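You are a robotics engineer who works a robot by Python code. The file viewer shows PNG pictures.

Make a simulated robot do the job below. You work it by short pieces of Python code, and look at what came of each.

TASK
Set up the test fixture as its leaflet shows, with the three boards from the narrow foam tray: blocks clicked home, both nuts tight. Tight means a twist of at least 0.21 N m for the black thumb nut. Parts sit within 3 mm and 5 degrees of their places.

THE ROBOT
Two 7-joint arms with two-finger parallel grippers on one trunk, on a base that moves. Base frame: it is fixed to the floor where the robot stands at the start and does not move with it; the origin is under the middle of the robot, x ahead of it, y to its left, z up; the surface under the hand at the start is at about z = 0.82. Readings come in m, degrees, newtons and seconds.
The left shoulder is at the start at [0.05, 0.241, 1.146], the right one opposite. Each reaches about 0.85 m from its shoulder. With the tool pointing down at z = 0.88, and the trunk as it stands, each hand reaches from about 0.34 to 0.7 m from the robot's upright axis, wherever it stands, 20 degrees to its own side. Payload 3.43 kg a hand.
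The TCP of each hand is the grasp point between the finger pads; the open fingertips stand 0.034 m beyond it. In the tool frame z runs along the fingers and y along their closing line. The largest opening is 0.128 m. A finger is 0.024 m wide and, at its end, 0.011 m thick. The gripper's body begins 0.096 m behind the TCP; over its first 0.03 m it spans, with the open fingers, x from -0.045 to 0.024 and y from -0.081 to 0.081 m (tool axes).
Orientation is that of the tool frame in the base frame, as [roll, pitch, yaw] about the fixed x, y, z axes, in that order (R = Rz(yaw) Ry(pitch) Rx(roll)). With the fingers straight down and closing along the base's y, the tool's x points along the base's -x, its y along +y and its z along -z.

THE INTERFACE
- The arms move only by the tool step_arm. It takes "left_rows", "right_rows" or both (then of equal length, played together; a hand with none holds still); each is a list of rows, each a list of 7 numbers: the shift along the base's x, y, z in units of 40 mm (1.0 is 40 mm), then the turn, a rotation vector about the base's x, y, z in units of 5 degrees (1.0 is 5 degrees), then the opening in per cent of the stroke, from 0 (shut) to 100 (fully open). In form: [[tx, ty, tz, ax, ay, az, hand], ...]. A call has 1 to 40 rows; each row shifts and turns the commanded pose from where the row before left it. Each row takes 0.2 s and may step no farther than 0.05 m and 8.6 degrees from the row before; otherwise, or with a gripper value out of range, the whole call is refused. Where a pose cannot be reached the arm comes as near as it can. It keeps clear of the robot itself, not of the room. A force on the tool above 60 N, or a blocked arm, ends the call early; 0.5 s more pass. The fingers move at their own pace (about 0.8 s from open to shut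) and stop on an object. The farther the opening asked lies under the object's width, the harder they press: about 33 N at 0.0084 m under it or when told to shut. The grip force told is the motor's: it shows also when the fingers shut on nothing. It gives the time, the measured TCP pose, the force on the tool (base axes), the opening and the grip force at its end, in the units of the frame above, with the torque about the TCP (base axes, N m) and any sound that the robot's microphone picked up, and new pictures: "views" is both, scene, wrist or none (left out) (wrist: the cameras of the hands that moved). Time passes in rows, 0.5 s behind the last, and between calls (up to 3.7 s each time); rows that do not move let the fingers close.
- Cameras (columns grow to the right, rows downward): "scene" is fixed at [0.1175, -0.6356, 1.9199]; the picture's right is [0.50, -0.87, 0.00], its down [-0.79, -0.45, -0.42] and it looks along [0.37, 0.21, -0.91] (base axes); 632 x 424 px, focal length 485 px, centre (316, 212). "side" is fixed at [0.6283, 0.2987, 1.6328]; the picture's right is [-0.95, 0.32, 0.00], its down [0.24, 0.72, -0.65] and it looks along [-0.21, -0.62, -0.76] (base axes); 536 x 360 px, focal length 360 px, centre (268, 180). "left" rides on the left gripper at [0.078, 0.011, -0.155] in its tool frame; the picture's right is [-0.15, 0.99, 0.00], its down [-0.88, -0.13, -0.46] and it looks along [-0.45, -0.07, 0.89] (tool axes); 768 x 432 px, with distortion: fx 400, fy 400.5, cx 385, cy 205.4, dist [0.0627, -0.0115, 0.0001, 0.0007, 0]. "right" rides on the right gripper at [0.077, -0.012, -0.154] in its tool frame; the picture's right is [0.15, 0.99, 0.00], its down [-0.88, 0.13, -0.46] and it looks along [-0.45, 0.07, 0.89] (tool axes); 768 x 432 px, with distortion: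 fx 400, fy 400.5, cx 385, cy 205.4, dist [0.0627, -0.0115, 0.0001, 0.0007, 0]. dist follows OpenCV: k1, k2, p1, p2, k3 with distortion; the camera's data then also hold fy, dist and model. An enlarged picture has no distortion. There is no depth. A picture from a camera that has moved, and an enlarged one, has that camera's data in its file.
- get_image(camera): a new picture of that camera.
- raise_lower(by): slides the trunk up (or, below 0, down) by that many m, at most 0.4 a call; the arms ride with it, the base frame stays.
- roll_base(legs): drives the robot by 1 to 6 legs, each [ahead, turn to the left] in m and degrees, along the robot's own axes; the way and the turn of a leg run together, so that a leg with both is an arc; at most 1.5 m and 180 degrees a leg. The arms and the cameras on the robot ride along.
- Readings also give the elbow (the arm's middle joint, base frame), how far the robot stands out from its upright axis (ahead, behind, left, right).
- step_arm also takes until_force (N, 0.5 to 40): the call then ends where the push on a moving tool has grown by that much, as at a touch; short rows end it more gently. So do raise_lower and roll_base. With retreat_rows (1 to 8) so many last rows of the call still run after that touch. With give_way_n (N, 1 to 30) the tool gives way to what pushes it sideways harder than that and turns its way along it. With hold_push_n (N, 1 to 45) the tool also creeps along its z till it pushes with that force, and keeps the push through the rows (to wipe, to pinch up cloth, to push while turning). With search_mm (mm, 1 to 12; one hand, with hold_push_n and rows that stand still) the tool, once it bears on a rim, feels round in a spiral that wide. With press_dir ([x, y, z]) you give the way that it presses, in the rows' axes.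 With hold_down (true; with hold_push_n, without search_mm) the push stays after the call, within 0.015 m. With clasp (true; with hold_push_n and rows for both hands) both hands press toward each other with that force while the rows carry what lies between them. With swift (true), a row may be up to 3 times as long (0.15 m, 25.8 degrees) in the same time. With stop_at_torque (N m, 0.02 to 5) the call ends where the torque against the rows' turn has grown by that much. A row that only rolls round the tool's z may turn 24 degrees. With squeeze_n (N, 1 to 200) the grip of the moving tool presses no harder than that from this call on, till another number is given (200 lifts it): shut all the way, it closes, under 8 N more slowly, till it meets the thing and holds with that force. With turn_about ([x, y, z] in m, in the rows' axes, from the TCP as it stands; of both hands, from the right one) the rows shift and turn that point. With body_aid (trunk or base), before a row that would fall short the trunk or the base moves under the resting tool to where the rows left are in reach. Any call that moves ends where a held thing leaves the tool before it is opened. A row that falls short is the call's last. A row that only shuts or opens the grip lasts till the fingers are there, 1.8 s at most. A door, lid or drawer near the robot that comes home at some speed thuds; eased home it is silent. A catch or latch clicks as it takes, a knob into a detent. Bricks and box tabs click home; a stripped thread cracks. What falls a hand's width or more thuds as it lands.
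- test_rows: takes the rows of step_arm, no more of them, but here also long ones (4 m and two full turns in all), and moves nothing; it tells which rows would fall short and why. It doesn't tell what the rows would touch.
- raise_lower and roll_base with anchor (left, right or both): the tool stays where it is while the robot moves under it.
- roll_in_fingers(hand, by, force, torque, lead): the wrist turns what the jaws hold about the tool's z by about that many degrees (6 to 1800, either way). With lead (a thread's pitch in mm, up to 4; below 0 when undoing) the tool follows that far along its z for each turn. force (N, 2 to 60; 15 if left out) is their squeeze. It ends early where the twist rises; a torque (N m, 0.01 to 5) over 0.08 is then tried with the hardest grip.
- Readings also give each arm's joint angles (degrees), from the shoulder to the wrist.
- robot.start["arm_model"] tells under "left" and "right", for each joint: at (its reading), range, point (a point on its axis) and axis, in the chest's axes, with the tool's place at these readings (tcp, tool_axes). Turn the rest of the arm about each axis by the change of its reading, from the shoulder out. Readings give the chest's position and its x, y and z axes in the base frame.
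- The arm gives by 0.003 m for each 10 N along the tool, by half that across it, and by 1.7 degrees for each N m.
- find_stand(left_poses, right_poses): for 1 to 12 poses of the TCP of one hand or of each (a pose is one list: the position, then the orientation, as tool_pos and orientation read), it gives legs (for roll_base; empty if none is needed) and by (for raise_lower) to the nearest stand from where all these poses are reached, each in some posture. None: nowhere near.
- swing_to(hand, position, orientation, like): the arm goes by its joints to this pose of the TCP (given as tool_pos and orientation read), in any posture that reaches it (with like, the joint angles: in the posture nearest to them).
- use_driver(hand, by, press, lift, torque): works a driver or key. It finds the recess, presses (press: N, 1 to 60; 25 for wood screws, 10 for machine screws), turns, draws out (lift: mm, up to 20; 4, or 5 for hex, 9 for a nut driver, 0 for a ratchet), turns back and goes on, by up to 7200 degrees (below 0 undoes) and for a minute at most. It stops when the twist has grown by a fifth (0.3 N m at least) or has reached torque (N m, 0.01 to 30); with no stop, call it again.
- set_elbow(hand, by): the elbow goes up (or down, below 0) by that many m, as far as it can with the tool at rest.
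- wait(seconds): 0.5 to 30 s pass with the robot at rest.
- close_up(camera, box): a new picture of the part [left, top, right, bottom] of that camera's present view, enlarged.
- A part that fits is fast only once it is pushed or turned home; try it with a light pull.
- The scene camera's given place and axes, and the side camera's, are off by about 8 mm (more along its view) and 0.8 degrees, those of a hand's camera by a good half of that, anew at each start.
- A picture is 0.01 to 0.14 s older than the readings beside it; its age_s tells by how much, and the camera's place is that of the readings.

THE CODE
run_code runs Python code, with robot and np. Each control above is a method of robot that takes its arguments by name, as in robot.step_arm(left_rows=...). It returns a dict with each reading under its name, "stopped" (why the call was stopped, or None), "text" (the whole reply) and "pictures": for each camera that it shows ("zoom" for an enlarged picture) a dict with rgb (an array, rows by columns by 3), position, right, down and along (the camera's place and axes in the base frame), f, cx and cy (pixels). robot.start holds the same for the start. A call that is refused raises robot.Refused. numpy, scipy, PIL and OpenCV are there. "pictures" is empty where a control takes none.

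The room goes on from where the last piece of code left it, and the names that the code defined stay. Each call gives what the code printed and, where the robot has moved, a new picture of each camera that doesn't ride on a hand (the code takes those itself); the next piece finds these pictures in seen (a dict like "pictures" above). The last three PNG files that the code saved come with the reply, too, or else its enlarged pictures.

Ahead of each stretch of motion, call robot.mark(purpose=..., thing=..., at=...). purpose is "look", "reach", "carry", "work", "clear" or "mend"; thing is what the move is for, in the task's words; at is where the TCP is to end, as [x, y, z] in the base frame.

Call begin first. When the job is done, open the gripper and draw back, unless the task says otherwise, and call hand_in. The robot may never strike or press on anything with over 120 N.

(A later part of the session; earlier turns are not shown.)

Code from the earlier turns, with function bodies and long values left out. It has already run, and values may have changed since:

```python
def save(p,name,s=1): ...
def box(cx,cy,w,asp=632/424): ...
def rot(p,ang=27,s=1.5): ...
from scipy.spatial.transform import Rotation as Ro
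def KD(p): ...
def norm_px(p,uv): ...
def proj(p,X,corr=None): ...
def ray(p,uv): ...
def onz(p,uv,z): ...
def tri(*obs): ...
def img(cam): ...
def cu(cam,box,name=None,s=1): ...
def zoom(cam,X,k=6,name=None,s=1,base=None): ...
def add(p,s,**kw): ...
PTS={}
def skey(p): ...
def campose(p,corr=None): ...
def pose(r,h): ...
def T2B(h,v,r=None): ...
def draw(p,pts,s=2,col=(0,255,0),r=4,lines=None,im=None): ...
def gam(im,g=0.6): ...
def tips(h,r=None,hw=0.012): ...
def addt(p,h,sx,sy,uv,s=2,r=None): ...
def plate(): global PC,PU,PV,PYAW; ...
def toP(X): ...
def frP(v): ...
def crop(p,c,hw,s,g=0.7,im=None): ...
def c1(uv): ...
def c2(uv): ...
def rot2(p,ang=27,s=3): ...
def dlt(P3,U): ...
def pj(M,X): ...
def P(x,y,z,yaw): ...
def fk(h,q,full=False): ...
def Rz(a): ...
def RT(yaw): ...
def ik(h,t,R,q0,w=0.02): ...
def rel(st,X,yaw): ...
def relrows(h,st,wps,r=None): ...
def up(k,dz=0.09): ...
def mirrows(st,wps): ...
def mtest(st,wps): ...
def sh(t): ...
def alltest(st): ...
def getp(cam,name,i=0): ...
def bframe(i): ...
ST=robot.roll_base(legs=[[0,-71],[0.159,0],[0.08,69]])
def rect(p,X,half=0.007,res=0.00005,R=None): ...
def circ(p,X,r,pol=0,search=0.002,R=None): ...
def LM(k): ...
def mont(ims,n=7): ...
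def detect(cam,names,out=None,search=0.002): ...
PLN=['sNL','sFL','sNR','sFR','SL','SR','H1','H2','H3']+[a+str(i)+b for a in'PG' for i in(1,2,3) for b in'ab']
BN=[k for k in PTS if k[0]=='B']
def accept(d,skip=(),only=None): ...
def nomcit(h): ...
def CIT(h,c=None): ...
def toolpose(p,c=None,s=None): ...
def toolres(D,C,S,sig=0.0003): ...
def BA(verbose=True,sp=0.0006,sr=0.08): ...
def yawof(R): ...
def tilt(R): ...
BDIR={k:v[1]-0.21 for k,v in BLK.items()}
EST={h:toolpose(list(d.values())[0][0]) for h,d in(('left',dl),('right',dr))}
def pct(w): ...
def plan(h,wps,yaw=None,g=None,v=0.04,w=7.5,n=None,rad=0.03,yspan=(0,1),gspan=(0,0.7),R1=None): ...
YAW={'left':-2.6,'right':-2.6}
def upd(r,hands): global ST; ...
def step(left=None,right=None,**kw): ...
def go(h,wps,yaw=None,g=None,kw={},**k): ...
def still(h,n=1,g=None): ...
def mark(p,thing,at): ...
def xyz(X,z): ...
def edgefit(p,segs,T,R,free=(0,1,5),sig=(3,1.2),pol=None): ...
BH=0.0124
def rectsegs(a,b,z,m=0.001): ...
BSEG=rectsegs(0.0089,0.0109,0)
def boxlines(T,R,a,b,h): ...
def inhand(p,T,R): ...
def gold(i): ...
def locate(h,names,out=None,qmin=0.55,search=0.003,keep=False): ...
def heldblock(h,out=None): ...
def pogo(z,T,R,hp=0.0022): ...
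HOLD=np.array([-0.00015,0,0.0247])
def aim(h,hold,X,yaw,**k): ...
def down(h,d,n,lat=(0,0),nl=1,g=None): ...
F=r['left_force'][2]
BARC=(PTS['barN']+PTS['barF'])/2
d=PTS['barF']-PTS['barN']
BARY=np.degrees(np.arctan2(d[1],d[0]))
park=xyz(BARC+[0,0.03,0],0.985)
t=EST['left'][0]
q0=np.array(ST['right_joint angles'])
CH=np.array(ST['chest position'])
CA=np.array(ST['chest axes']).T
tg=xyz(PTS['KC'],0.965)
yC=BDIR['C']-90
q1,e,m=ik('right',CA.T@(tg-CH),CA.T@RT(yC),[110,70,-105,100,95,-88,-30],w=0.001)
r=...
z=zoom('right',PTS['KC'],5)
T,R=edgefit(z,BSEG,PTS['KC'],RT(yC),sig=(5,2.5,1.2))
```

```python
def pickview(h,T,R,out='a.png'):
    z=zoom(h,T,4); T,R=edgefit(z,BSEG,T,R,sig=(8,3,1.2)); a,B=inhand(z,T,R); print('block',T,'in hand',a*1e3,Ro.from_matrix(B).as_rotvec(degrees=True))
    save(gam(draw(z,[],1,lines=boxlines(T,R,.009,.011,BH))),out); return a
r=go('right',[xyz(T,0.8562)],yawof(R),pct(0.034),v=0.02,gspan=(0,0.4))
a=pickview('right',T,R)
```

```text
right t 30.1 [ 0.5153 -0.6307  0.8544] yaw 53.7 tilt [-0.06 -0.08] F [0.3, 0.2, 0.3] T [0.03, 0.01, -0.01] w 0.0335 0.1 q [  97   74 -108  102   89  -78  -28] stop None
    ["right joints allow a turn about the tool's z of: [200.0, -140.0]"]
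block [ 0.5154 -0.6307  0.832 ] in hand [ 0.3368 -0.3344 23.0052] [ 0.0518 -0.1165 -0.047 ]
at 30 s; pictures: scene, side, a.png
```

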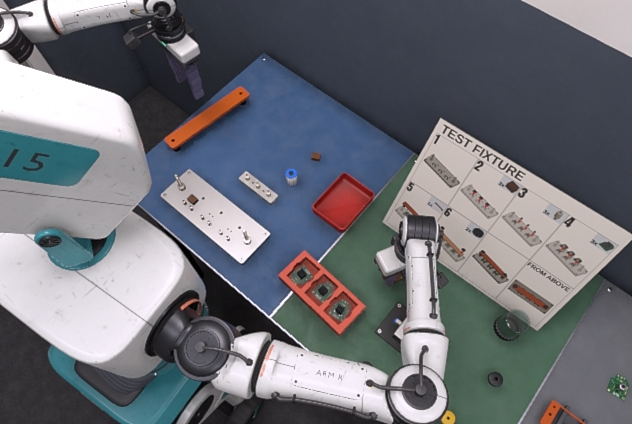

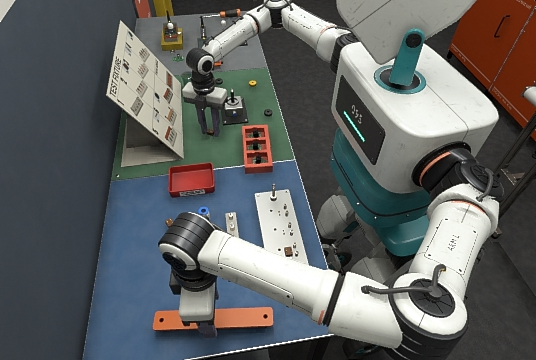

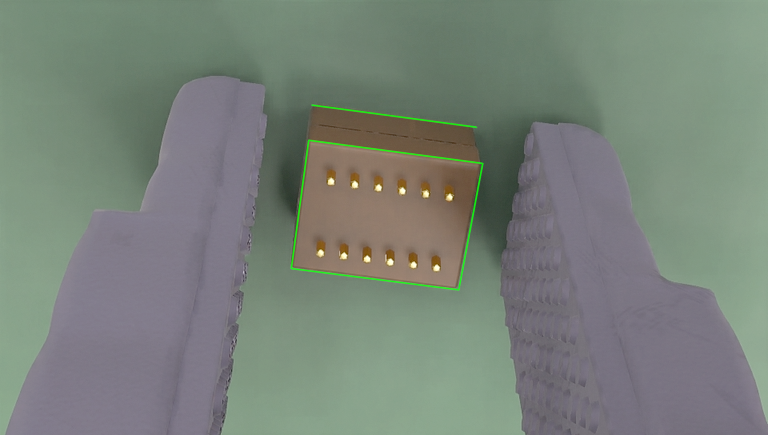

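```python
def blockhold(h,a):
    global HOLD
    HOLD=np.array([a[0],0,a[2]]); T,R=heldblock(h)
    z=zoom(h,T,6); T2,R2,e,uv=pogo(z,T,R,0.0028); a2,B=inhand(z,T2,R2); print('pogo',(a2*1e3).round(2),round(e,2),Ro.from_matrix(B).as_rotvec(degrees=True).round(2))
    a1=inhand(z,T,R)[0]
    HOLD=(a1+a2)/2 if e<0.5 else a1
    return HOLD
r=step(right=still('right',1,0))
G=gold(3); mark('carry','block',xyz(G,0.871)); t=EST['right'][0]
r=go('right',[xyz(t,0.955),xyz(G+PV*0.001,0.965),xyz(G+PV*0.001,0.8825)],PYAW,yspan=(0.12,0.8),rad=0.04)
g=locate('right',PLN,keep=True); blockhold('right',a); T,R=heldblock('right','a.png')
```

```text
right t 30.9 [ 0.5152 -0.6307  0.8544] yaw 54.2 tilt [ 0. -0.] F [-0.1, 0.2, 0.4] T [-0.05, -0.01, 0.03] w 0.0215 33.1 q [  97   74 -108  102   89  -78  -29] stop None
    ["right joints allow a turn about the tool's z of: [200.0, -140.0]"]
right t 34.7 [ 0.4161 -0.2336  0.8846] yaw -9.8 tilt [-0.08  0.12] F [-0.2, 0.1, 0.2] T [0.01, 0.03, 0.01] w 0.0214 33.0 q [ 103   16 -107  120   95  -72  109] stop None
    ["right joints allow a turn about the tool's z of: [60.0, -280.0]"]
loc {'sNL': 0.2, 'sFL': 0.5, 'sNR': 0.1, 'sFR': 0.3, 'SR': 0.2, 'H1': 0.6, 'H2': 0.4, 'P1a': 0.1, 'P1b': 0.1, 'P2a': 0.3, 'P2b': 0.1, 'P3a': 0.1, 'P3b': 0.3, 'G2a': 0.2, 'G2b': 0.4} corr [-0.2   0.76 -0.56] [ 0.1  -0.02 -0.02]
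  tool [ 0.417  -0.2331  0.8847] -9.77 [-0.16 -0.03] reading diff [-0.9 -0.5 -0.1]
in hand [-0.34  0.05 23.01] [-0.   -0.   -0.14] plate [ -4.08 -59.25  25.97] yaw err -0.15
pogo [-0.18 -0.09 22.63] 0.37 [-0.   -0.   -0.33]
in hand [-0.28  0.19 22.82] [-0.   -0.   -0.16] plate [ -4.14 -59.11  26.16] yaw err -0.13
at 35 s; pictures: scene, side, a.png
```

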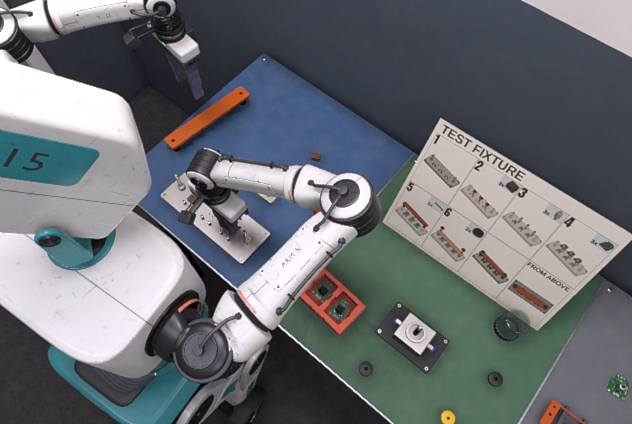

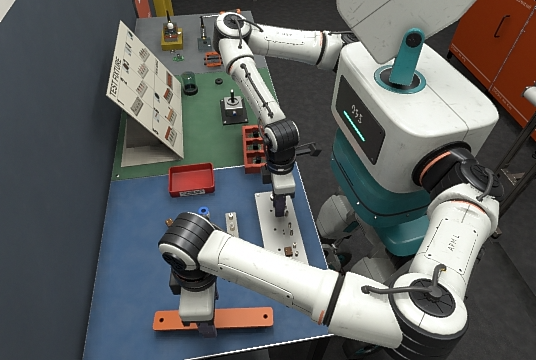

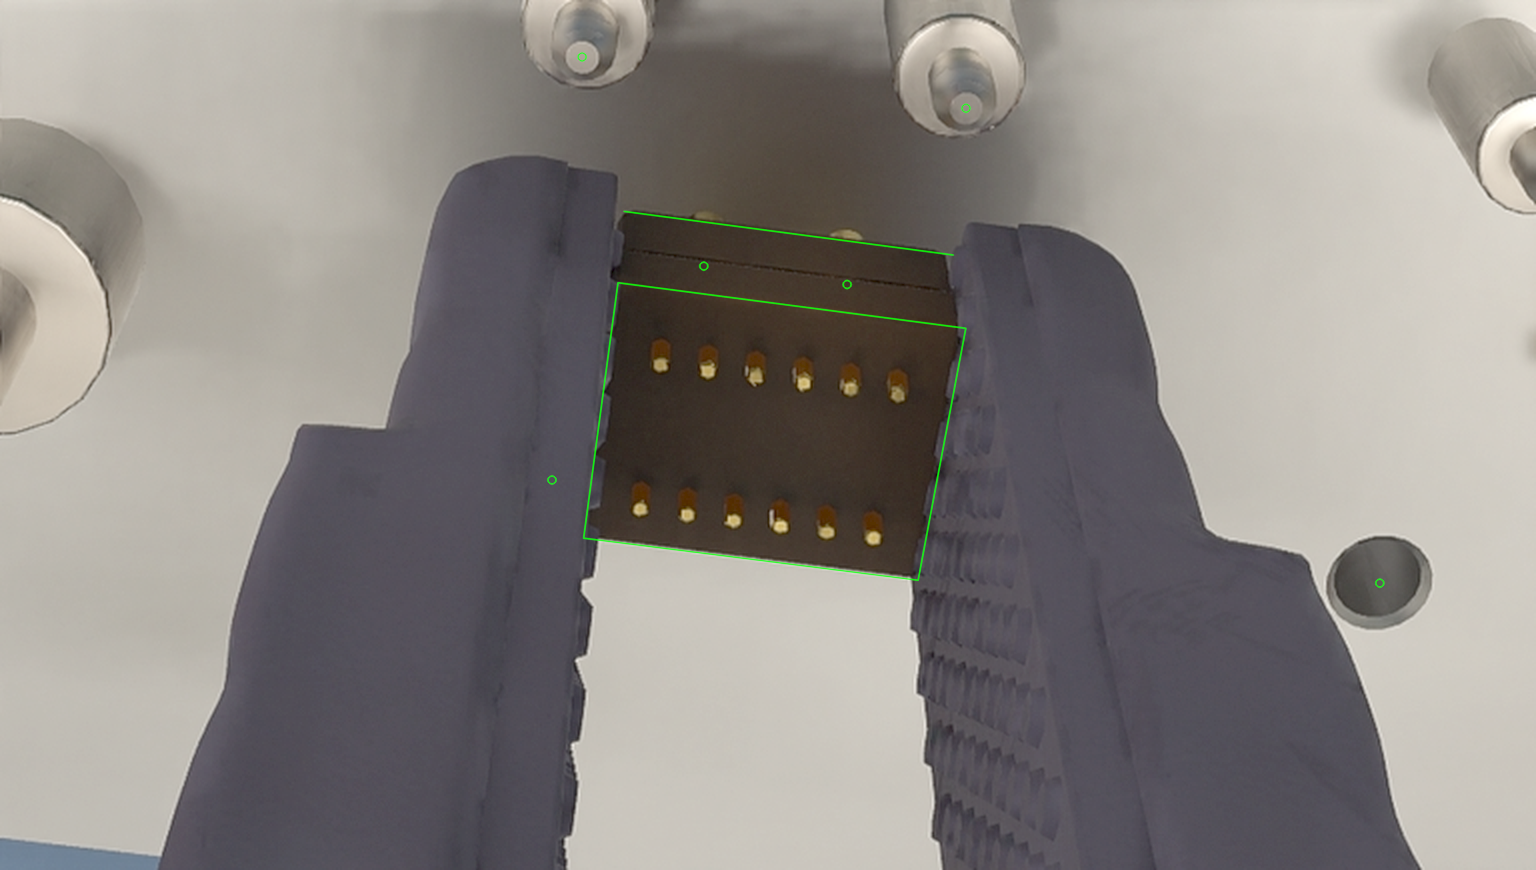

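```python
def seatblock(h,i):
    r=step(**{h:aim(h,HOLD,xyz(gold(i),PC[2]+0.0072+BH),PYAW,n=2)})
    g=locate(h,PLN); T=EST[h][0]+EST[h][1]@(HOLD+[0,0,BH]); e=gold(i)-T; print('err',e*1e3)
    if np.hypot(*e[:2])>0.0007 or e[2]>0: print('not pressed'); return
    mark('work','block',xyz(gold(i),PC[2]+BH+HOLD[2]))
    r=step(**{h:down(h,T[2]-PC[2]+0.0062,8,e[:2])},until_force=20)
    if 'snap' in r['text'] or 'click' in r['text']:
        r=step(**{h:down(h,-(r[h+'_force'][2]+3)*0.0004,2)+still(h,2)})
    g=locate(h,PLN); heldblock(h,'a.png')
seatblock('right',3)
```

```text
right t 35.6 [ 0.4133 -0.2333  0.8783] yaw -9.4 tilt [0.25 0.26] F [0.1, -0.7, 0.3] T [0.02, 0.01, 0.0] w 0.0214 32.8 q [ 102   15 -108  121   93  -72  110] stop None
    ["right joints allow a turn about the tool's z of: [60.0, -280.0]"]
loc {'sFL': 0.1, 'sNR': 0.1, 'SR': 0.2, 'H1': 0.6, 'H2': 0.2, 'P1b': 0.3, 'P2a': 0.2, 'P2b': 0.2, 'G2a': 0.2, 'G2b': 0.2} corr [ 0.32  1.44 -0.56] [-0.05  0.06 -0.02]
  tool [ 0.4139 -0.2324  0.8777] -9.33 [0.26 0.2 ] reading diff [-0.6 -0.9  0.6]
err [ 0.2075 -0.0702 -0.9308]
right t 37.4 [ 0.4143 -0.2334  0.87  ] yaw -9.5 tilt [0.21 0.07] F [-0.4, -1.8, 16.1] T [-0.19, 0.22, 0.02] w 0.0214 33.2 q [ 102   15 -108  120   92  -71  110] stop None
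    ["right joints allow a turn about the tool's z of: [60.0, -280.0]", 'heard: snap']
right t 38.3 [ 0.4143 -0.2334  0.87  ] yaw -9.5 tilt [0.21 0.07] F [1.1, 0.6, -3.4] T [-0.11, 0.04, -0.05] w 0.0214 32.9 q [ 102   15 -108  120   92  -71  110] stop None
    ["right joints allow a turn about the tool's z of: [60.0, -280.0]"]
loc {'sFL': 0.4, 'sNR': 0.1, 'SR': 0.3, 'H1': 0.6, 'H2': 0.2, 'P1b': 0.2, 'P2a': 0.3, 'P2b': 0.1, 'G2a': 0.1, 'G2b': 0.2} corr [ 0.74 -0.41 -0.26] [ 0.05 -0.05 -0.04]
  tool [ 0.4143 -0.2323  0.871 ] -9.5 [ 0.03 -0.07] reading diff [-0.  -1.1 -1. ]
in hand [-0.27  0.29 22.82] [-0.    0.   -0.12] plate [ -6.86 -58.68  12.46] yaw err 0.1
at 38 s; pictures: scene, side, a.png
```

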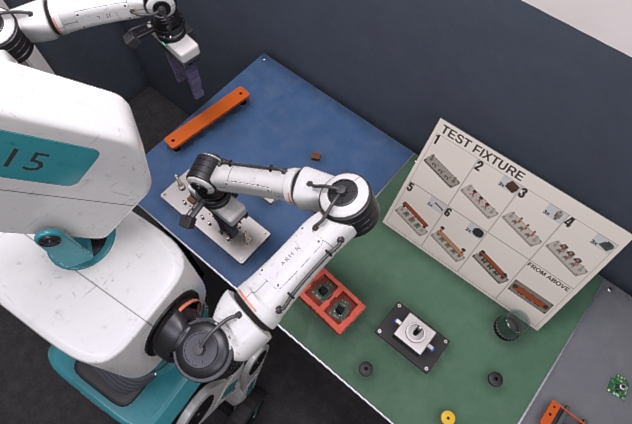

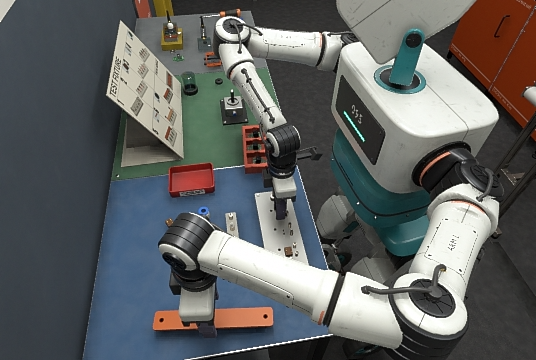

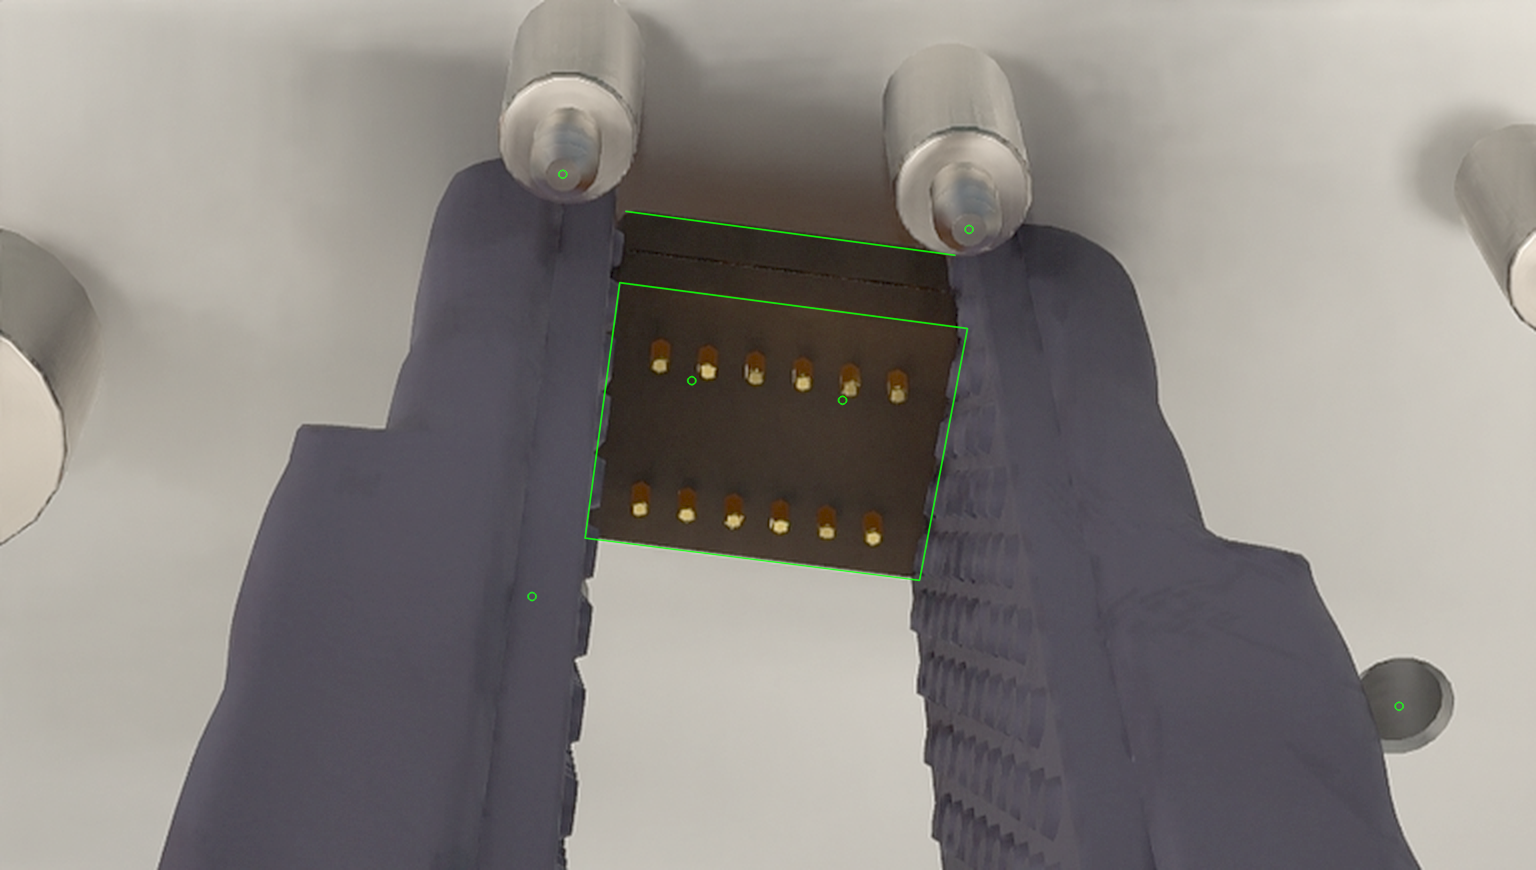

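```python
t=EST['right'][0]; E=EST['right']; mark('clear','block',xyz(t,0.94))
r=step(right=still('right',1,pct(0.029))); EST['right']=(E[0]+[0,0,0.0013],E[1])
mark('reach','block',xyz(PTS['KB'],0.856)); yB=BDIR['B']-90
r=go('right',[xyz(t,0.945),xyz(PTS['KB'],0.94),xyz(PTS['KB'],0.885)],yB,pct(0.034),gspan=(0.3,0.6),yspan=(0.2,0.85),rad=0.035)
z=zoom('right',PTS['KB'],4); T,R=edgefit(z,BSEG,PTS['KB'],RT(yB),sig=(8,3,1.2)); print(T,PTS['KB'],yawof(R),toolpose(z)[0])
save(gam(draw(z,[],1,lines=boxlines(T,R,.009,.011,BH))),'a.png')
```

```text
right t 39.1 [ 0.4142 -0.232   0.8718] yaw -9.5 tilt [0.21 0.07] F [0.1, -0.3, -0.9] T [0.01, 0.0, -0.01] w 0.0295 0.1 q [ 102   15 -108  120   92  -72  110] stop None
    ["right joints allow a turn about the tool's z of: [60.0, -280.0]"]
right t 42.1 [ 0.7023 -0.3016  0.8844] yaw 19.2 tilt [0.03 0.22] F [-0.3, 0.0, -0.3] T [0.01, 0.02, -0.02] w 0.0323 0.0 q [  93    8 -103   51  100  -82   20] stop None
    ["right joints allow a turn about the tool's z of: [150.0, -190.0]"]
[ 0.7029 -0.302   0.8321] [ 0.7036 -0.3033  0.8321] 18.727729845454046 [ 0.7019 -0.3015  0.8845]
at 42 s; pictures: scene, side, a.png
```

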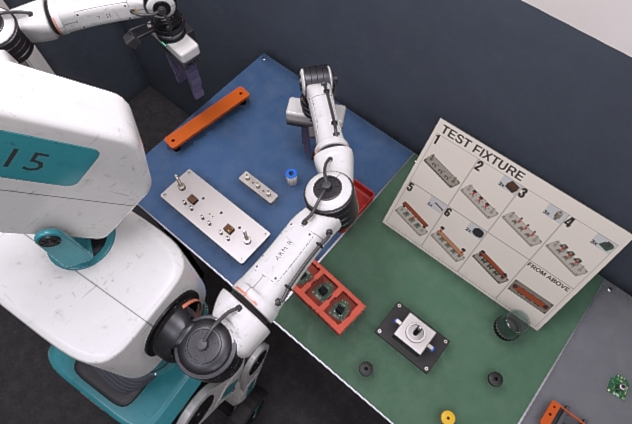

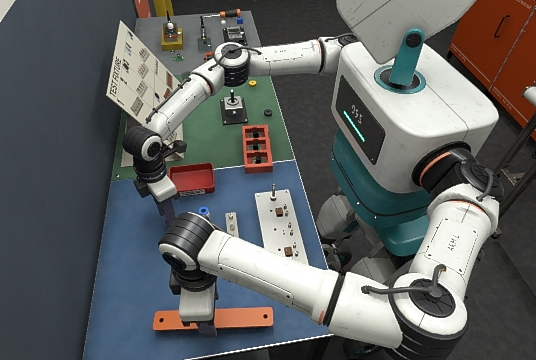

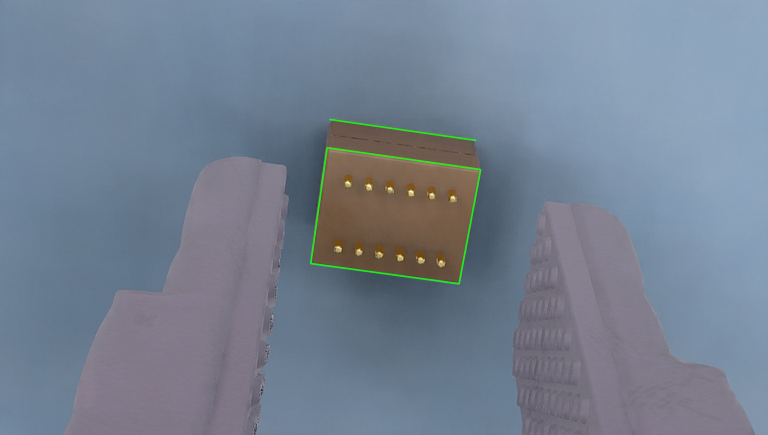

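```python
EST['right']=toolpose(z)
r=go('right',[xyz(T,0.856)],yawof(R),n=3)
a=pickview('right',T,R,'b.png')
assert np.hypot(a[0],a[1])<0.002
r=step(right=still('right',1,0))
G=gold(2); mark('carry','block',xyz(G,0.872)); t=EST['right'][0]
r=go('right',[xyz(t,0.935),xyz(G,0.93),xyz(G,0.883)],PYAW,yspan=(0.12,0.8),rad=0.03)
g=locate('right',PLN,keep=True); blockhold('right',a); T,R=heldblock('right','a.png')
```

```text
right t 43.1 [ 0.7038 -0.3035  0.8566] yaw 18.6 tilt [0.13 0.25] F [0.8, 0.1, -0.2] T [0.01, 0.02, -0.01] w 0.0323 0.0 q [  90    7 -103   49   99  -80   20] stop None
    ["right joints allow a turn about the tool's z of: [150.0, -190.0]"]
block [ 0.7045 -0.3029  0.8321] in hand [ 0.0948  0.457  23.8542] [0.1379 0.2159 0.0385]
right t 43.9 [ 0.7036 -0.3032  0.8565] yaw 18.6 tilt [0.13 0.25] F [0.3, 0.5, -0.3] T [0.0, -0.03, -0.02] w 0.0212 33.1 q [  90    7 -103   49   99  -80   20] stop None
    ["right joints allow a turn about the tool's z of: [150.0, -190.0]"]
right t 46.9 [ 0.4227 -0.1715  0.8817] yaw -9.0 tilt [-0.31 -0.05] F [0.2, -0.2, -0.7] T [0.02, -0.02, 0.0] w 0.0212 32.5 q [ 102    4 -105  109   97  -72  109] stop None
    ["right joints allow a turn about the tool's z of: [60.0, -280.0]"]
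loc {'sNL': 0.2, 'sFL': 0.6, 'sNR': 0.1, 'sFR': 0.2, 'SL': 0.3, 'SR': 0.3, 'H1': 0.1, 'H3': 0.3, 'P1a': 0.1, 'P1b': 0.0, 'P3a': 0.3, 'P3b': 0.0} corr [ 0.12  0.95 -0.32] [ 0.01 -0.09 -0.04]
  tool [ 0.4239 -0.1713  0.8832] -9.04 [-0.29 -0.11] reading diff [-1.2 -0.2 -1.5]
in hand [ 0.38  0.28 23.85] [ 0.    0.   -0.13] plate [-8.21  3.03 23.7 ] yaw err 0.58
pogo [ 0.01 -0.02 24.42] 0.3 [ 0.   -0.   -0.22]
in hand [ 0.24  0.4  24.14] [ 0.   -0.   -0.34] plate [-8.07  3.15 23.42] yaw err 0.79
at 47 s; pictures: scene, side, b.png, a.png
```

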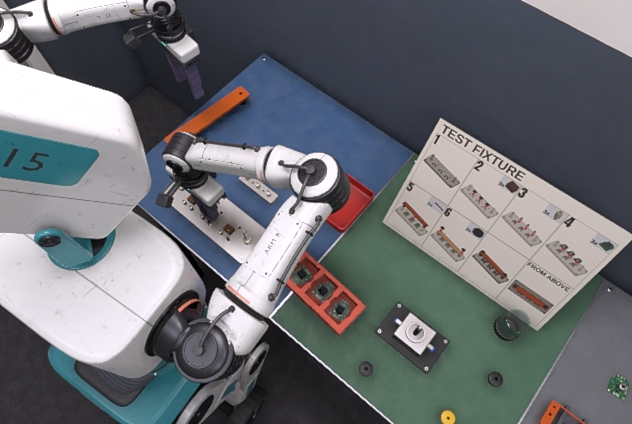

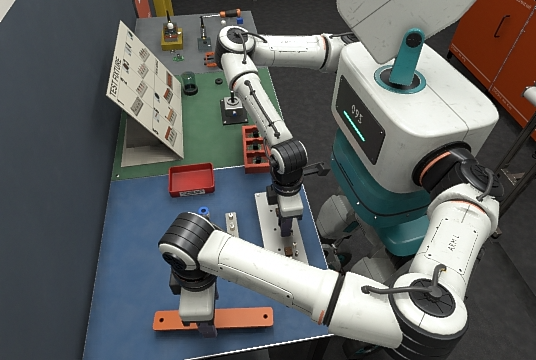

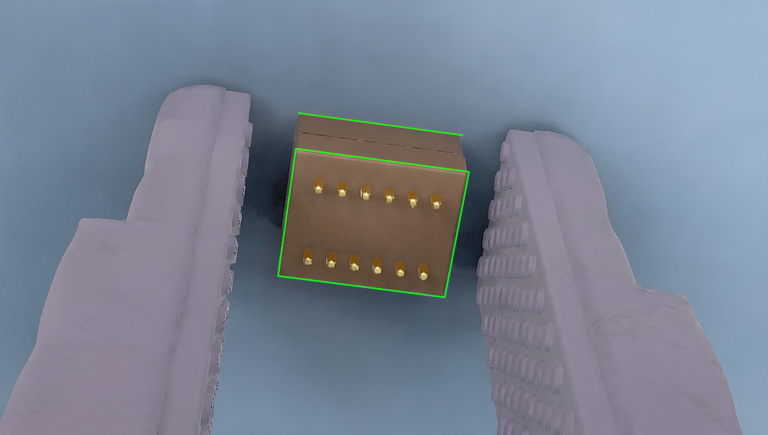

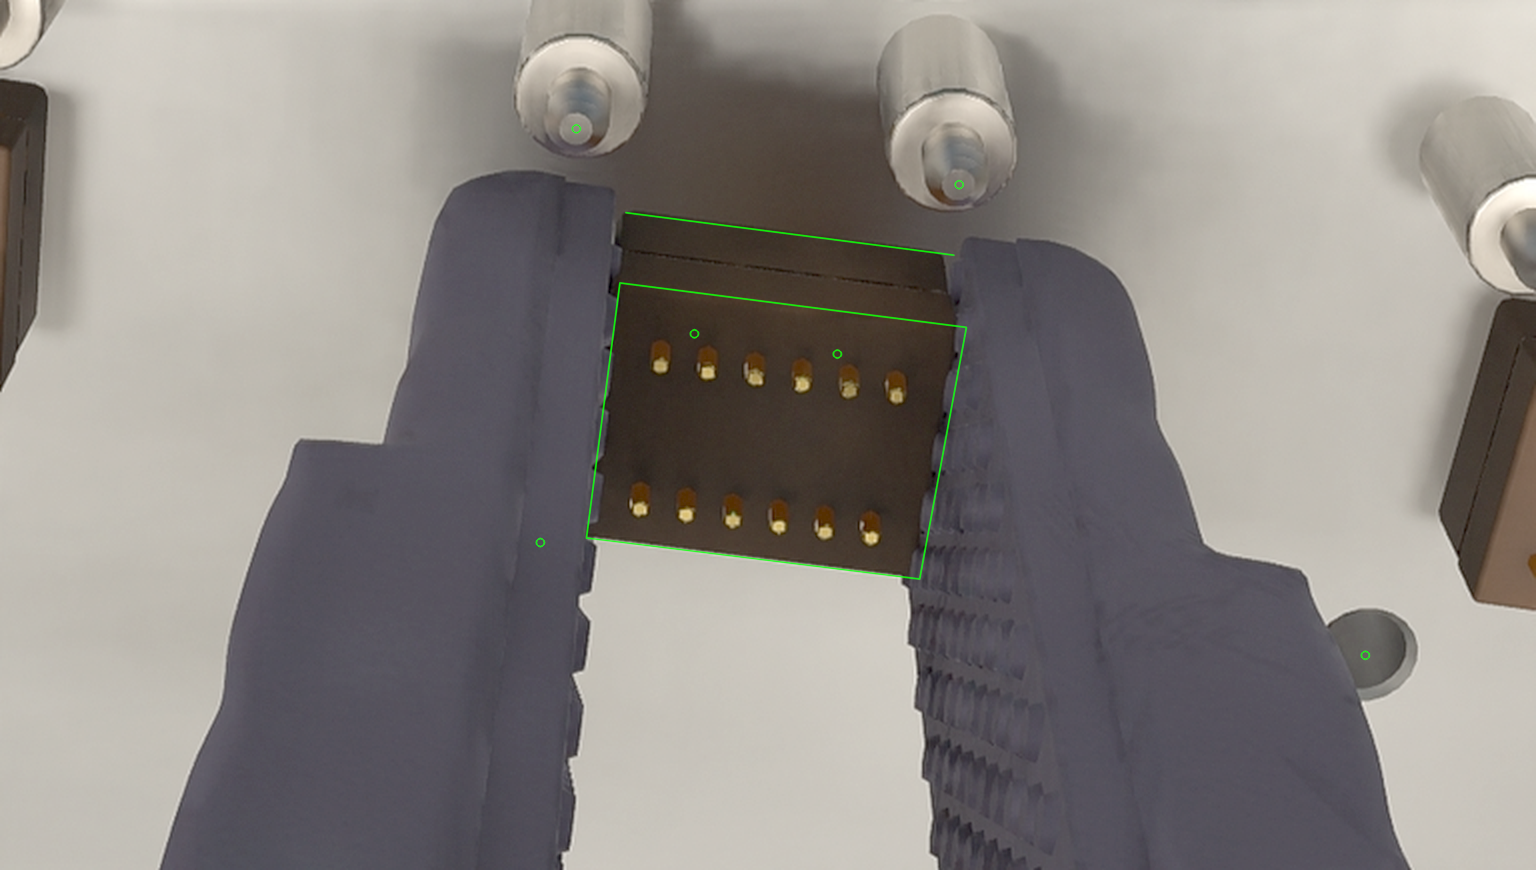

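```python
HOLD[1]=0
seatblock('right',2)
```

```text
right t 47.6 [ 0.4255 -0.1719  0.879 ] yaw -9.6 tilt [-0.21 -0.07] F [-0.3, 0.1, 0.3] T [-0.01, -0.01, -0.01] w 0.0212 32.5 q [ 102    4 -106  109   97  -72  109] stop None
    ["right joints allow a turn about the tool's z of: [60.0, -280.0]"]
loc {'sNL': 0.2, 'sFL': 0.6, 'sNR': 0.2, 'sFR': 0.3, 'SL': 0.4, 'SR': 0.5, 'H1': 0.4, 'H3': 0.2, 'P1a': 0.2, 'P1b': 0.1, 'P2a': 0.3, 'P2b': 0.2, 'P3a': 0.1, 'P3b': 0.1} corr [-1.89  0.03 -0.65] [ 0.06 -0.08  0.01]
  tool [ 0.4262 -0.1715  0.88  ] -9.56 [-0.28 -0.11] reading diff [-0.7 -0.4 -1. ]
err [-1.0787  0.3336 -1.9447]
not pressed
at 48 s; pictures: scene, side, 421_zoom.png, 422_zoom.png, 423_zoom.png
```

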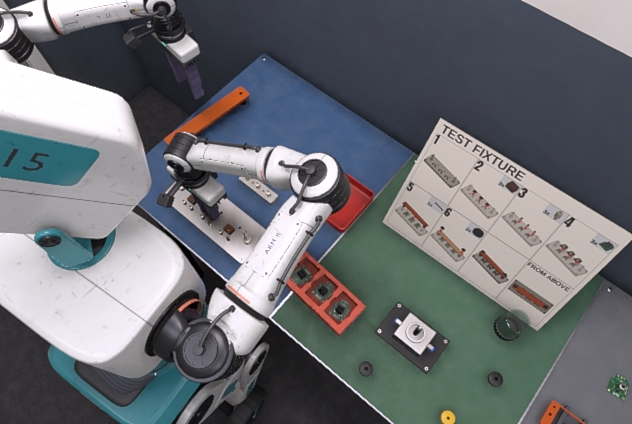

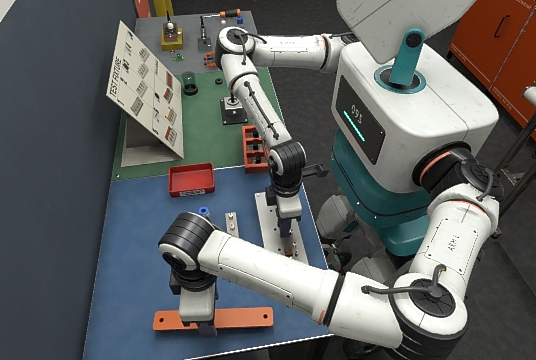

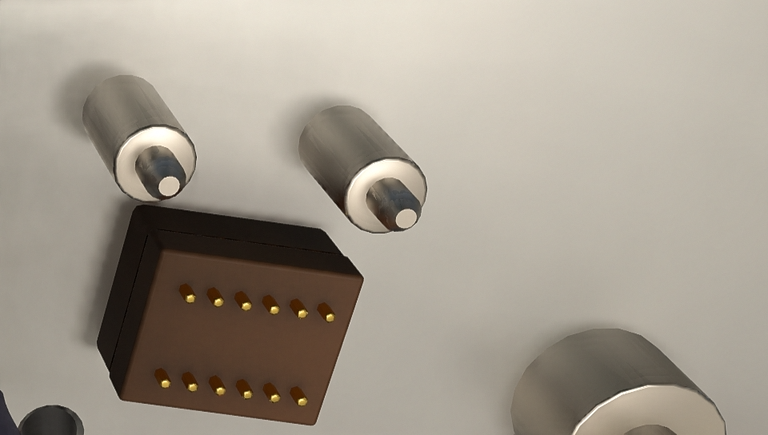

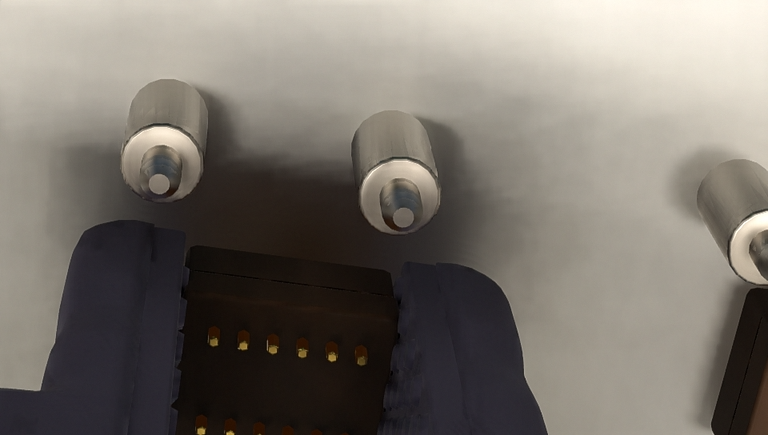

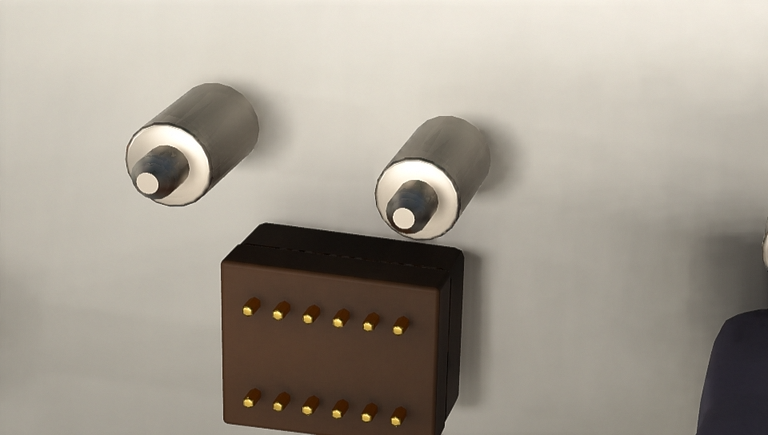

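```python
def seatblock(h,i,hov=0.0068):
    T=EST[h][0]+EST[h][1]@(HOLD+[0,0,BH]); e=gold(i)-T
    r=step(**{h:down(h,T[2]-PC[2]-hov,1,e[:2])+still(h,1)})
    g=locate(h,PLN); T=EST[h][0]+EST[h][1]@(HOLD+[0,0,BH]); e=gold(i)-T; print('err',e*1e3)
    if np.hypot(*e[:2])>0.0007 or e[2]>0: print('not pressed'); heldblock(h,'a.png'); return
    mark('work','block',xyz(gold(i),PC[2]+BH+HOLD[2]))
    r=step(**{h:down(h,T[2]-PC[2]+0.0062,8,e[:2])},until_force=20)
    if 'snap' in r['text'] or 'click' in r['text']:
        r=step(**{h:down(h,-(r[h+'_force'][2]+3)*0.0004,2)+still(h,2)})
    g=locate(h,PLN); heldblock(h,'a.png')
seatblock('right',2)
```

```text
right t 48.1 [ 0.4251 -0.1717  0.8782] yaw -9.6 tilt [-0.21 -0.07] F [0.2, 0.9, -0.6] T [-0.03, 0.02, 0.04] w 0.0212 32.8 q [ 102    4 -106  109   97  -72  109] stop None
    ["right joints allow a turn about the tool's z of: [60.0, -280.0]"]
loc {'sNL': 0.2, 'sFL': 0.6, 'sNR': 0.2, 'sFR': 0.4, 'SL': 0.5, 'SR': 0.7, 'H1': 0.2, 'H3': 0.2, 'P1a': 0.3, 'P1b': 0.2, 'P2a': 0.2, 'P2b': 0.3, 'P3a': 0.2, 'P3b': 0.2} corr [-0.07  2.02 -0.64] [ 0.02 -0.07  0.16]
  tool [ 0.4258 -0.1712  0.8793] -9.51 [-0.24 -0.1 ] reading diff [-0.7 -0.5 -1.1]
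err [-0.7382  0.0033 -1.2495]
not pressed
in hand [ 0.24  0.34 24.14] [ 0.    0.   -0.12] plate [-6.22  3.49 19.48] yaw err 0.1
at 48 s; pictures: scene, side, a.png
```

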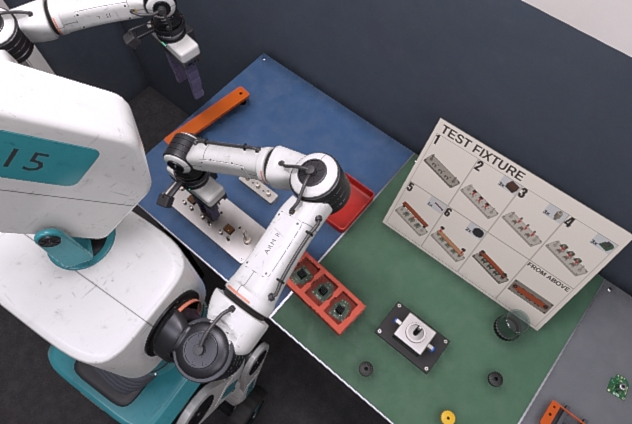

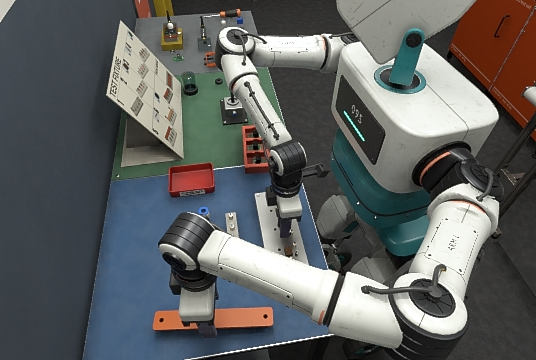

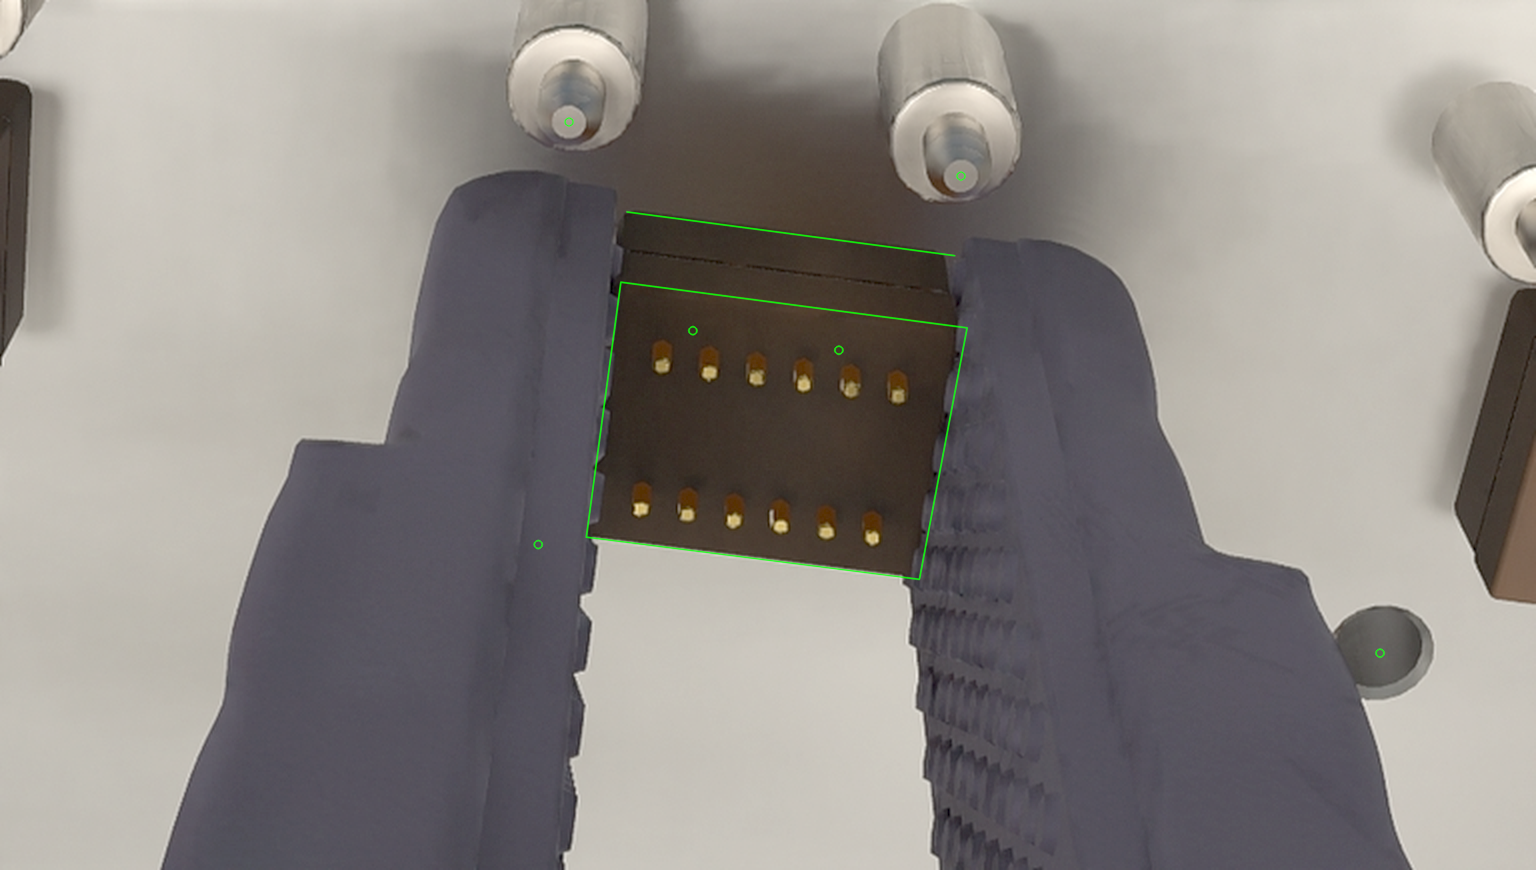

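```python
def pressblock(h,i):
    g=locate(h,PLN); T=EST[h][0]+EST[h][1]@(HOLD+[0,0,BH]); e=gold(i)-T; print('err',e*1e3)
    if np.hypot(*e[:2])>0.0009 or e[2]>0: print('not pressed'); heldblock(h,'a.png'); return
    mark('work','block',xyz(gold(i),PC[2]+BH+HOLD[2]))
    rows=down(h,0.0004,1,e[:2])+down(h,T[2]-PC[2]+0.0058,8)
    r=step(**{h:rows},until_force=20)
    if 'snap' in r['text'] or 'click' in r['text']:
        r=step(**{h:down(h,-(r[h+'_force'][2]+3)*0.0004,2)+still(h,2)})
    g=locate(h,PLN); heldblock(h,'a.png')
pressblock('right',2)
```

```text
loc {'sNL': 0.2, 'sFL': 0.8, 'sNR': 0.2, 'sFR': 0.5, 'SL': 0.7, 'SR': 1.0, 'H1': 0.2, 'H3': 0.2, 'P1a': 0.3, 'P1b': 0.1, 'P2a': 0.2, 'P2b': 0.2, 'P3a': 0.1, 'P3b': 0.2} corr [-0.07  2.02 -0.65] [ 0.01 -0.06  0.16]
  tool [ 0.4258 -0.1712  0.8793] -9.51 [-0.23 -0.1 ] reading diff [-0.7 -0.5 -1.1]
err [-0.7398  0.002  -1.2555]
right t 50.1 [ 0.424  -0.1712  0.8725] yaw -9.5 tilt [0.13 0.18] F [-1.2, -4.1, 17.4] T [-0.01, 0.0, 0.02] w 0.0212 33.2 q [ 101    4 -106  109   96  -72  110] stop None
    ["right joints allow a turn about the tool's z of: [60.0, -280.0]", 'heard: snap']
right t 51.0 [ 0.424  -0.1713  0.8725] yaw -9.5 tilt [0.03 0.2 ] F [0.6, -0.4, -2.9] T [0.07, -0.13, 0.06] w 0.0212 33.5 q [ 101    4 -106  109   96  -72  110] stop None
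    ["right joints allow a turn about the tool's z of: [60.0, -280.0]"]
loc {'sNL': 0.1, 'sFL': 0.8, 'sNR': 0.3, 'sFR': 0.5, 'SL': 0.3, 'SR': 1.3, 'H1': 0.4, 'H3': 0.1, 'P1a': 0.1, 'P1b': 0.1, 'P2b': 0.2, 'P3a': 0.2, 'P3b': 0.1} corr [ 0.83 -0.25 -0.12] [ 0.05 -0.01  0.03]
  tool [ 0.425  -0.1713  0.8725] -9.49 [-0.04  0.04] reading diff [-1. -0.  0.]
in hand [ 0.24  0.34 24.14] [ 0.   -0.   -0.12] plate [-6.91  3.4  12.69] yaw err 0.11
at 51 s; pictures: scene, side, a.png
```

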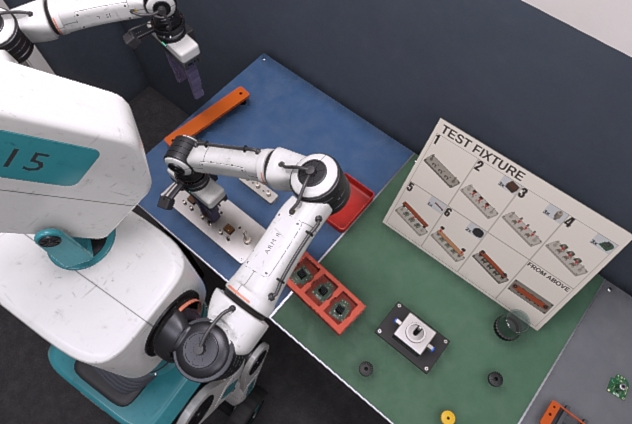

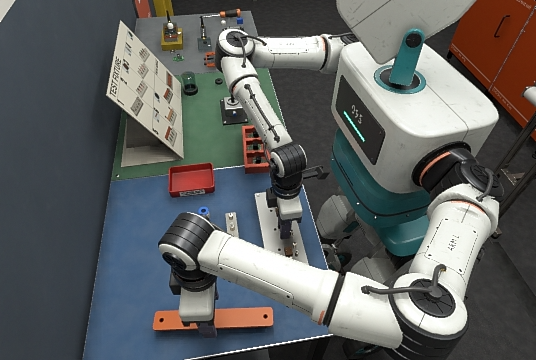

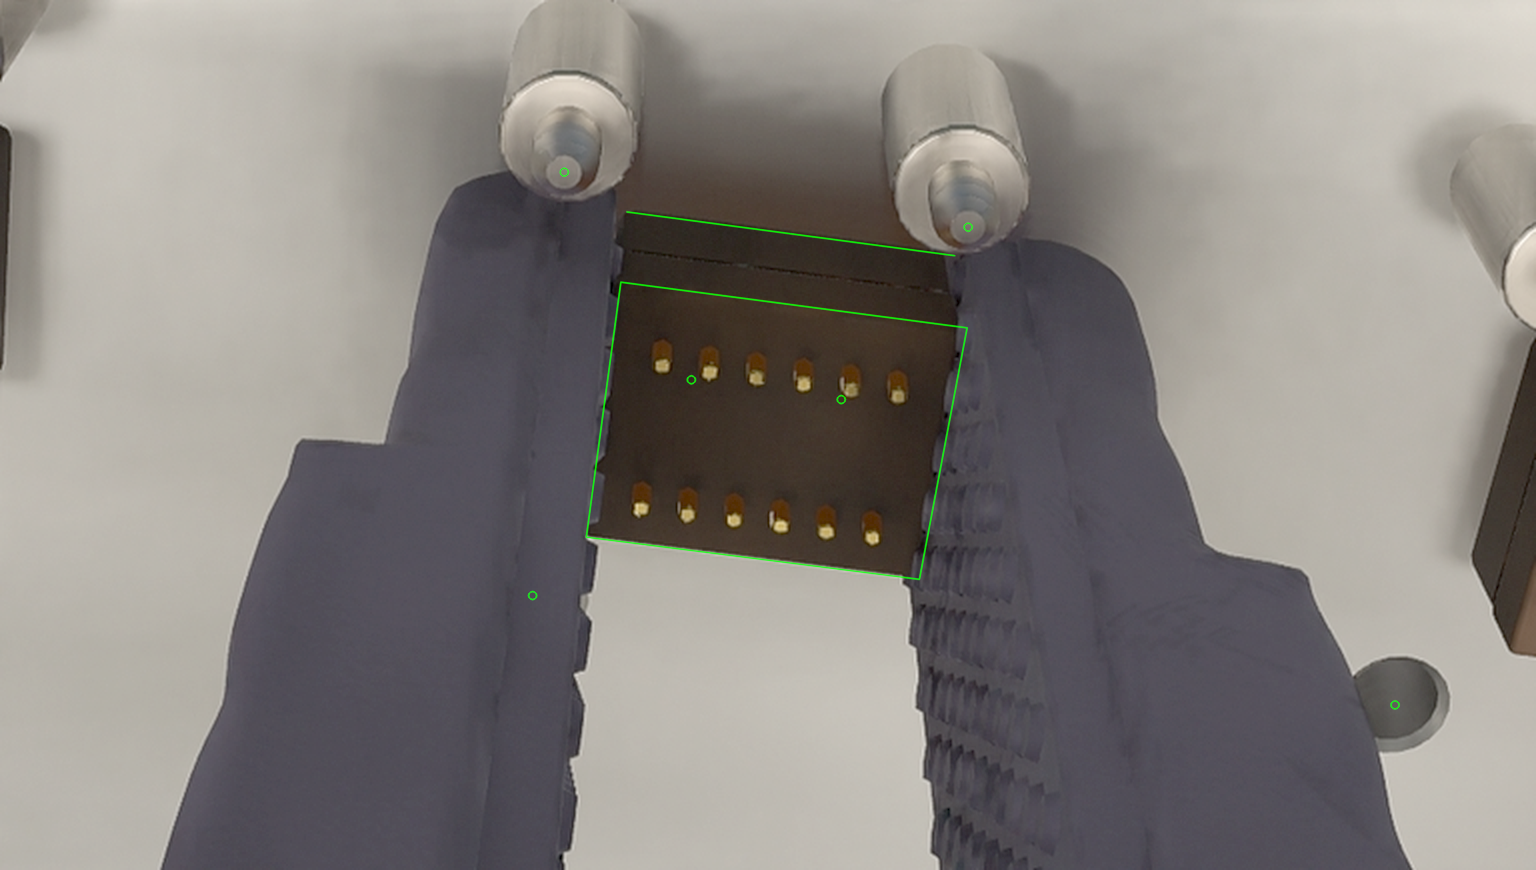

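```python
BA()
PLN=[k for k in PLN if k[0]!='G']
E=toolpose(img('right')); t=E[0]; mark('clear','block',xyz(t,0.915))
r=step(right=still('right',1,pct(0.029))); EST['right']=(E[0]+[0,0,0.0013],E[1])
def pinpick(i): return xyz(PTS[f'C{i}']+PV*0.0035,PTS[f'C{i}'][2]-0.011+0.034)
X=pinpick(1); print(X); mark('reach','locating pin',X)
r=go('right',[xyz(t,0.92),xyz(X,0.92),xyz(X,0.889)],PYAW,pct(0.021),gspan=(0.3,0.45),rad=0.02,v=0.035)
RK=['rs1','rs2','C1','C2','C3']
g=locate('right',PLN+RK,'b.png',keep=True)
z=zoom('right',PTS['C1'],3); save(gam(draw(z,[PTS['C1'],PTS['T1']],1.5)),'a.png')
```

```text
rms px 0.19 nfev 5
scene [ 7.7   8.69 13.56] [ 0.541 -0.165 -0.543] sd [0.97 0.93 0.68] [0.047 0.05  0.045]
side [-5.2  -0.67 -9.93] [ 0.168  0.309 -0.113] sd [0.96 0.63 0.58] [0.03  0.055 0.049]
left [ 4.57 -0.96 -9.88] [-0.186  0.141  0.011] sd [0.26 0.37 0.52] [0.067 0.053 0.057]
right [ -2.05  -2.03 -11.51] [-0.04  -0.079  0.184] sd [0.22 0.34 0.49] [0.058 0.047 0.052]
 stop left [0.227  0.01   1.2706] [0.24 0.31 0.79] [-0.02 -0.    0.  ]
 stop left [ 0.3398 -0.1982  1.2707] [ 0.55 -0.69  0.37] [ 0.03  0.01 -0.08]
 stop left [ 0.361  -0.0869  1.0378] [-0.47 -0.28 -1.13] [-0.02 -0.02  0.08]
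 stop right [ 0.215  -0.4274  1.2244] [ 0.41 -1.24  0.3 ] [-0.02  0.04  0.02]
 stop right [ 0.3059 -0.6332  1.2232] [-0.48  0.06 -0.27] [-0.02  0.01  0.03]
 stop right [ 0.3381 -0.231   1.038 ] [-0.19  0.3  -0.43] [0.08 0.   0.01]
 stop right [ 0.3453 -0.1705  1.037 ] [ 0.14  0.52 -0.17] [-0.02 -0.07 -0.01]
 stop right [ 0.4782 -0.7     1.1194] [-0.88  0.18  0.09] [-0.02 -0.02 -0.06]
FING [0.0117 0.0008 0.    ] plate [ 0.4308 -0.1753  0.8354] -9.52
right t 51.8 [ 0.4241 -0.1723  0.8727] yaw -9.9 tilt [0. 0.] F [0.9, -0.2, 0.4] T [0.03, -0.01, 0.01] w 0.0295 0.1 q [ 101    4 -106  109   96  -72  110] stop None
    ["right joints allow a turn about the tool's z of: [60.0, -280.0]"]
[ 0.5585 -0.1907  0.8721]
right t 53.8 [ 0.5584 -0.1903  0.8881] yaw -9.8 tilt [-0.02 -0.1 ] F [-0.7, 1.0, 0.0] T [-0.01, -0.02, 0.03] w 0.0214 0.1 q [  99    6 -105   84  100  -77   84] stop None
    ["right joints allow a turn about the tool's z of: [90.0, -250.0]"]
loc {'sFL': 0.2, 'rs2': 0.4, 'C1': 0.1, 'C2': 0.6, 'C3': 0.7} corr [ 0.89 -0.96 -0.51] [ 0.02 -0.04  0.03]
  tool [ 0.5581 -0.1903  0.8877] -9.78 [-0.09  0.05] reading diff [ 0.3 -0.   0.4]
at 54 s; pictures: scene, side, b.png, a.png
```

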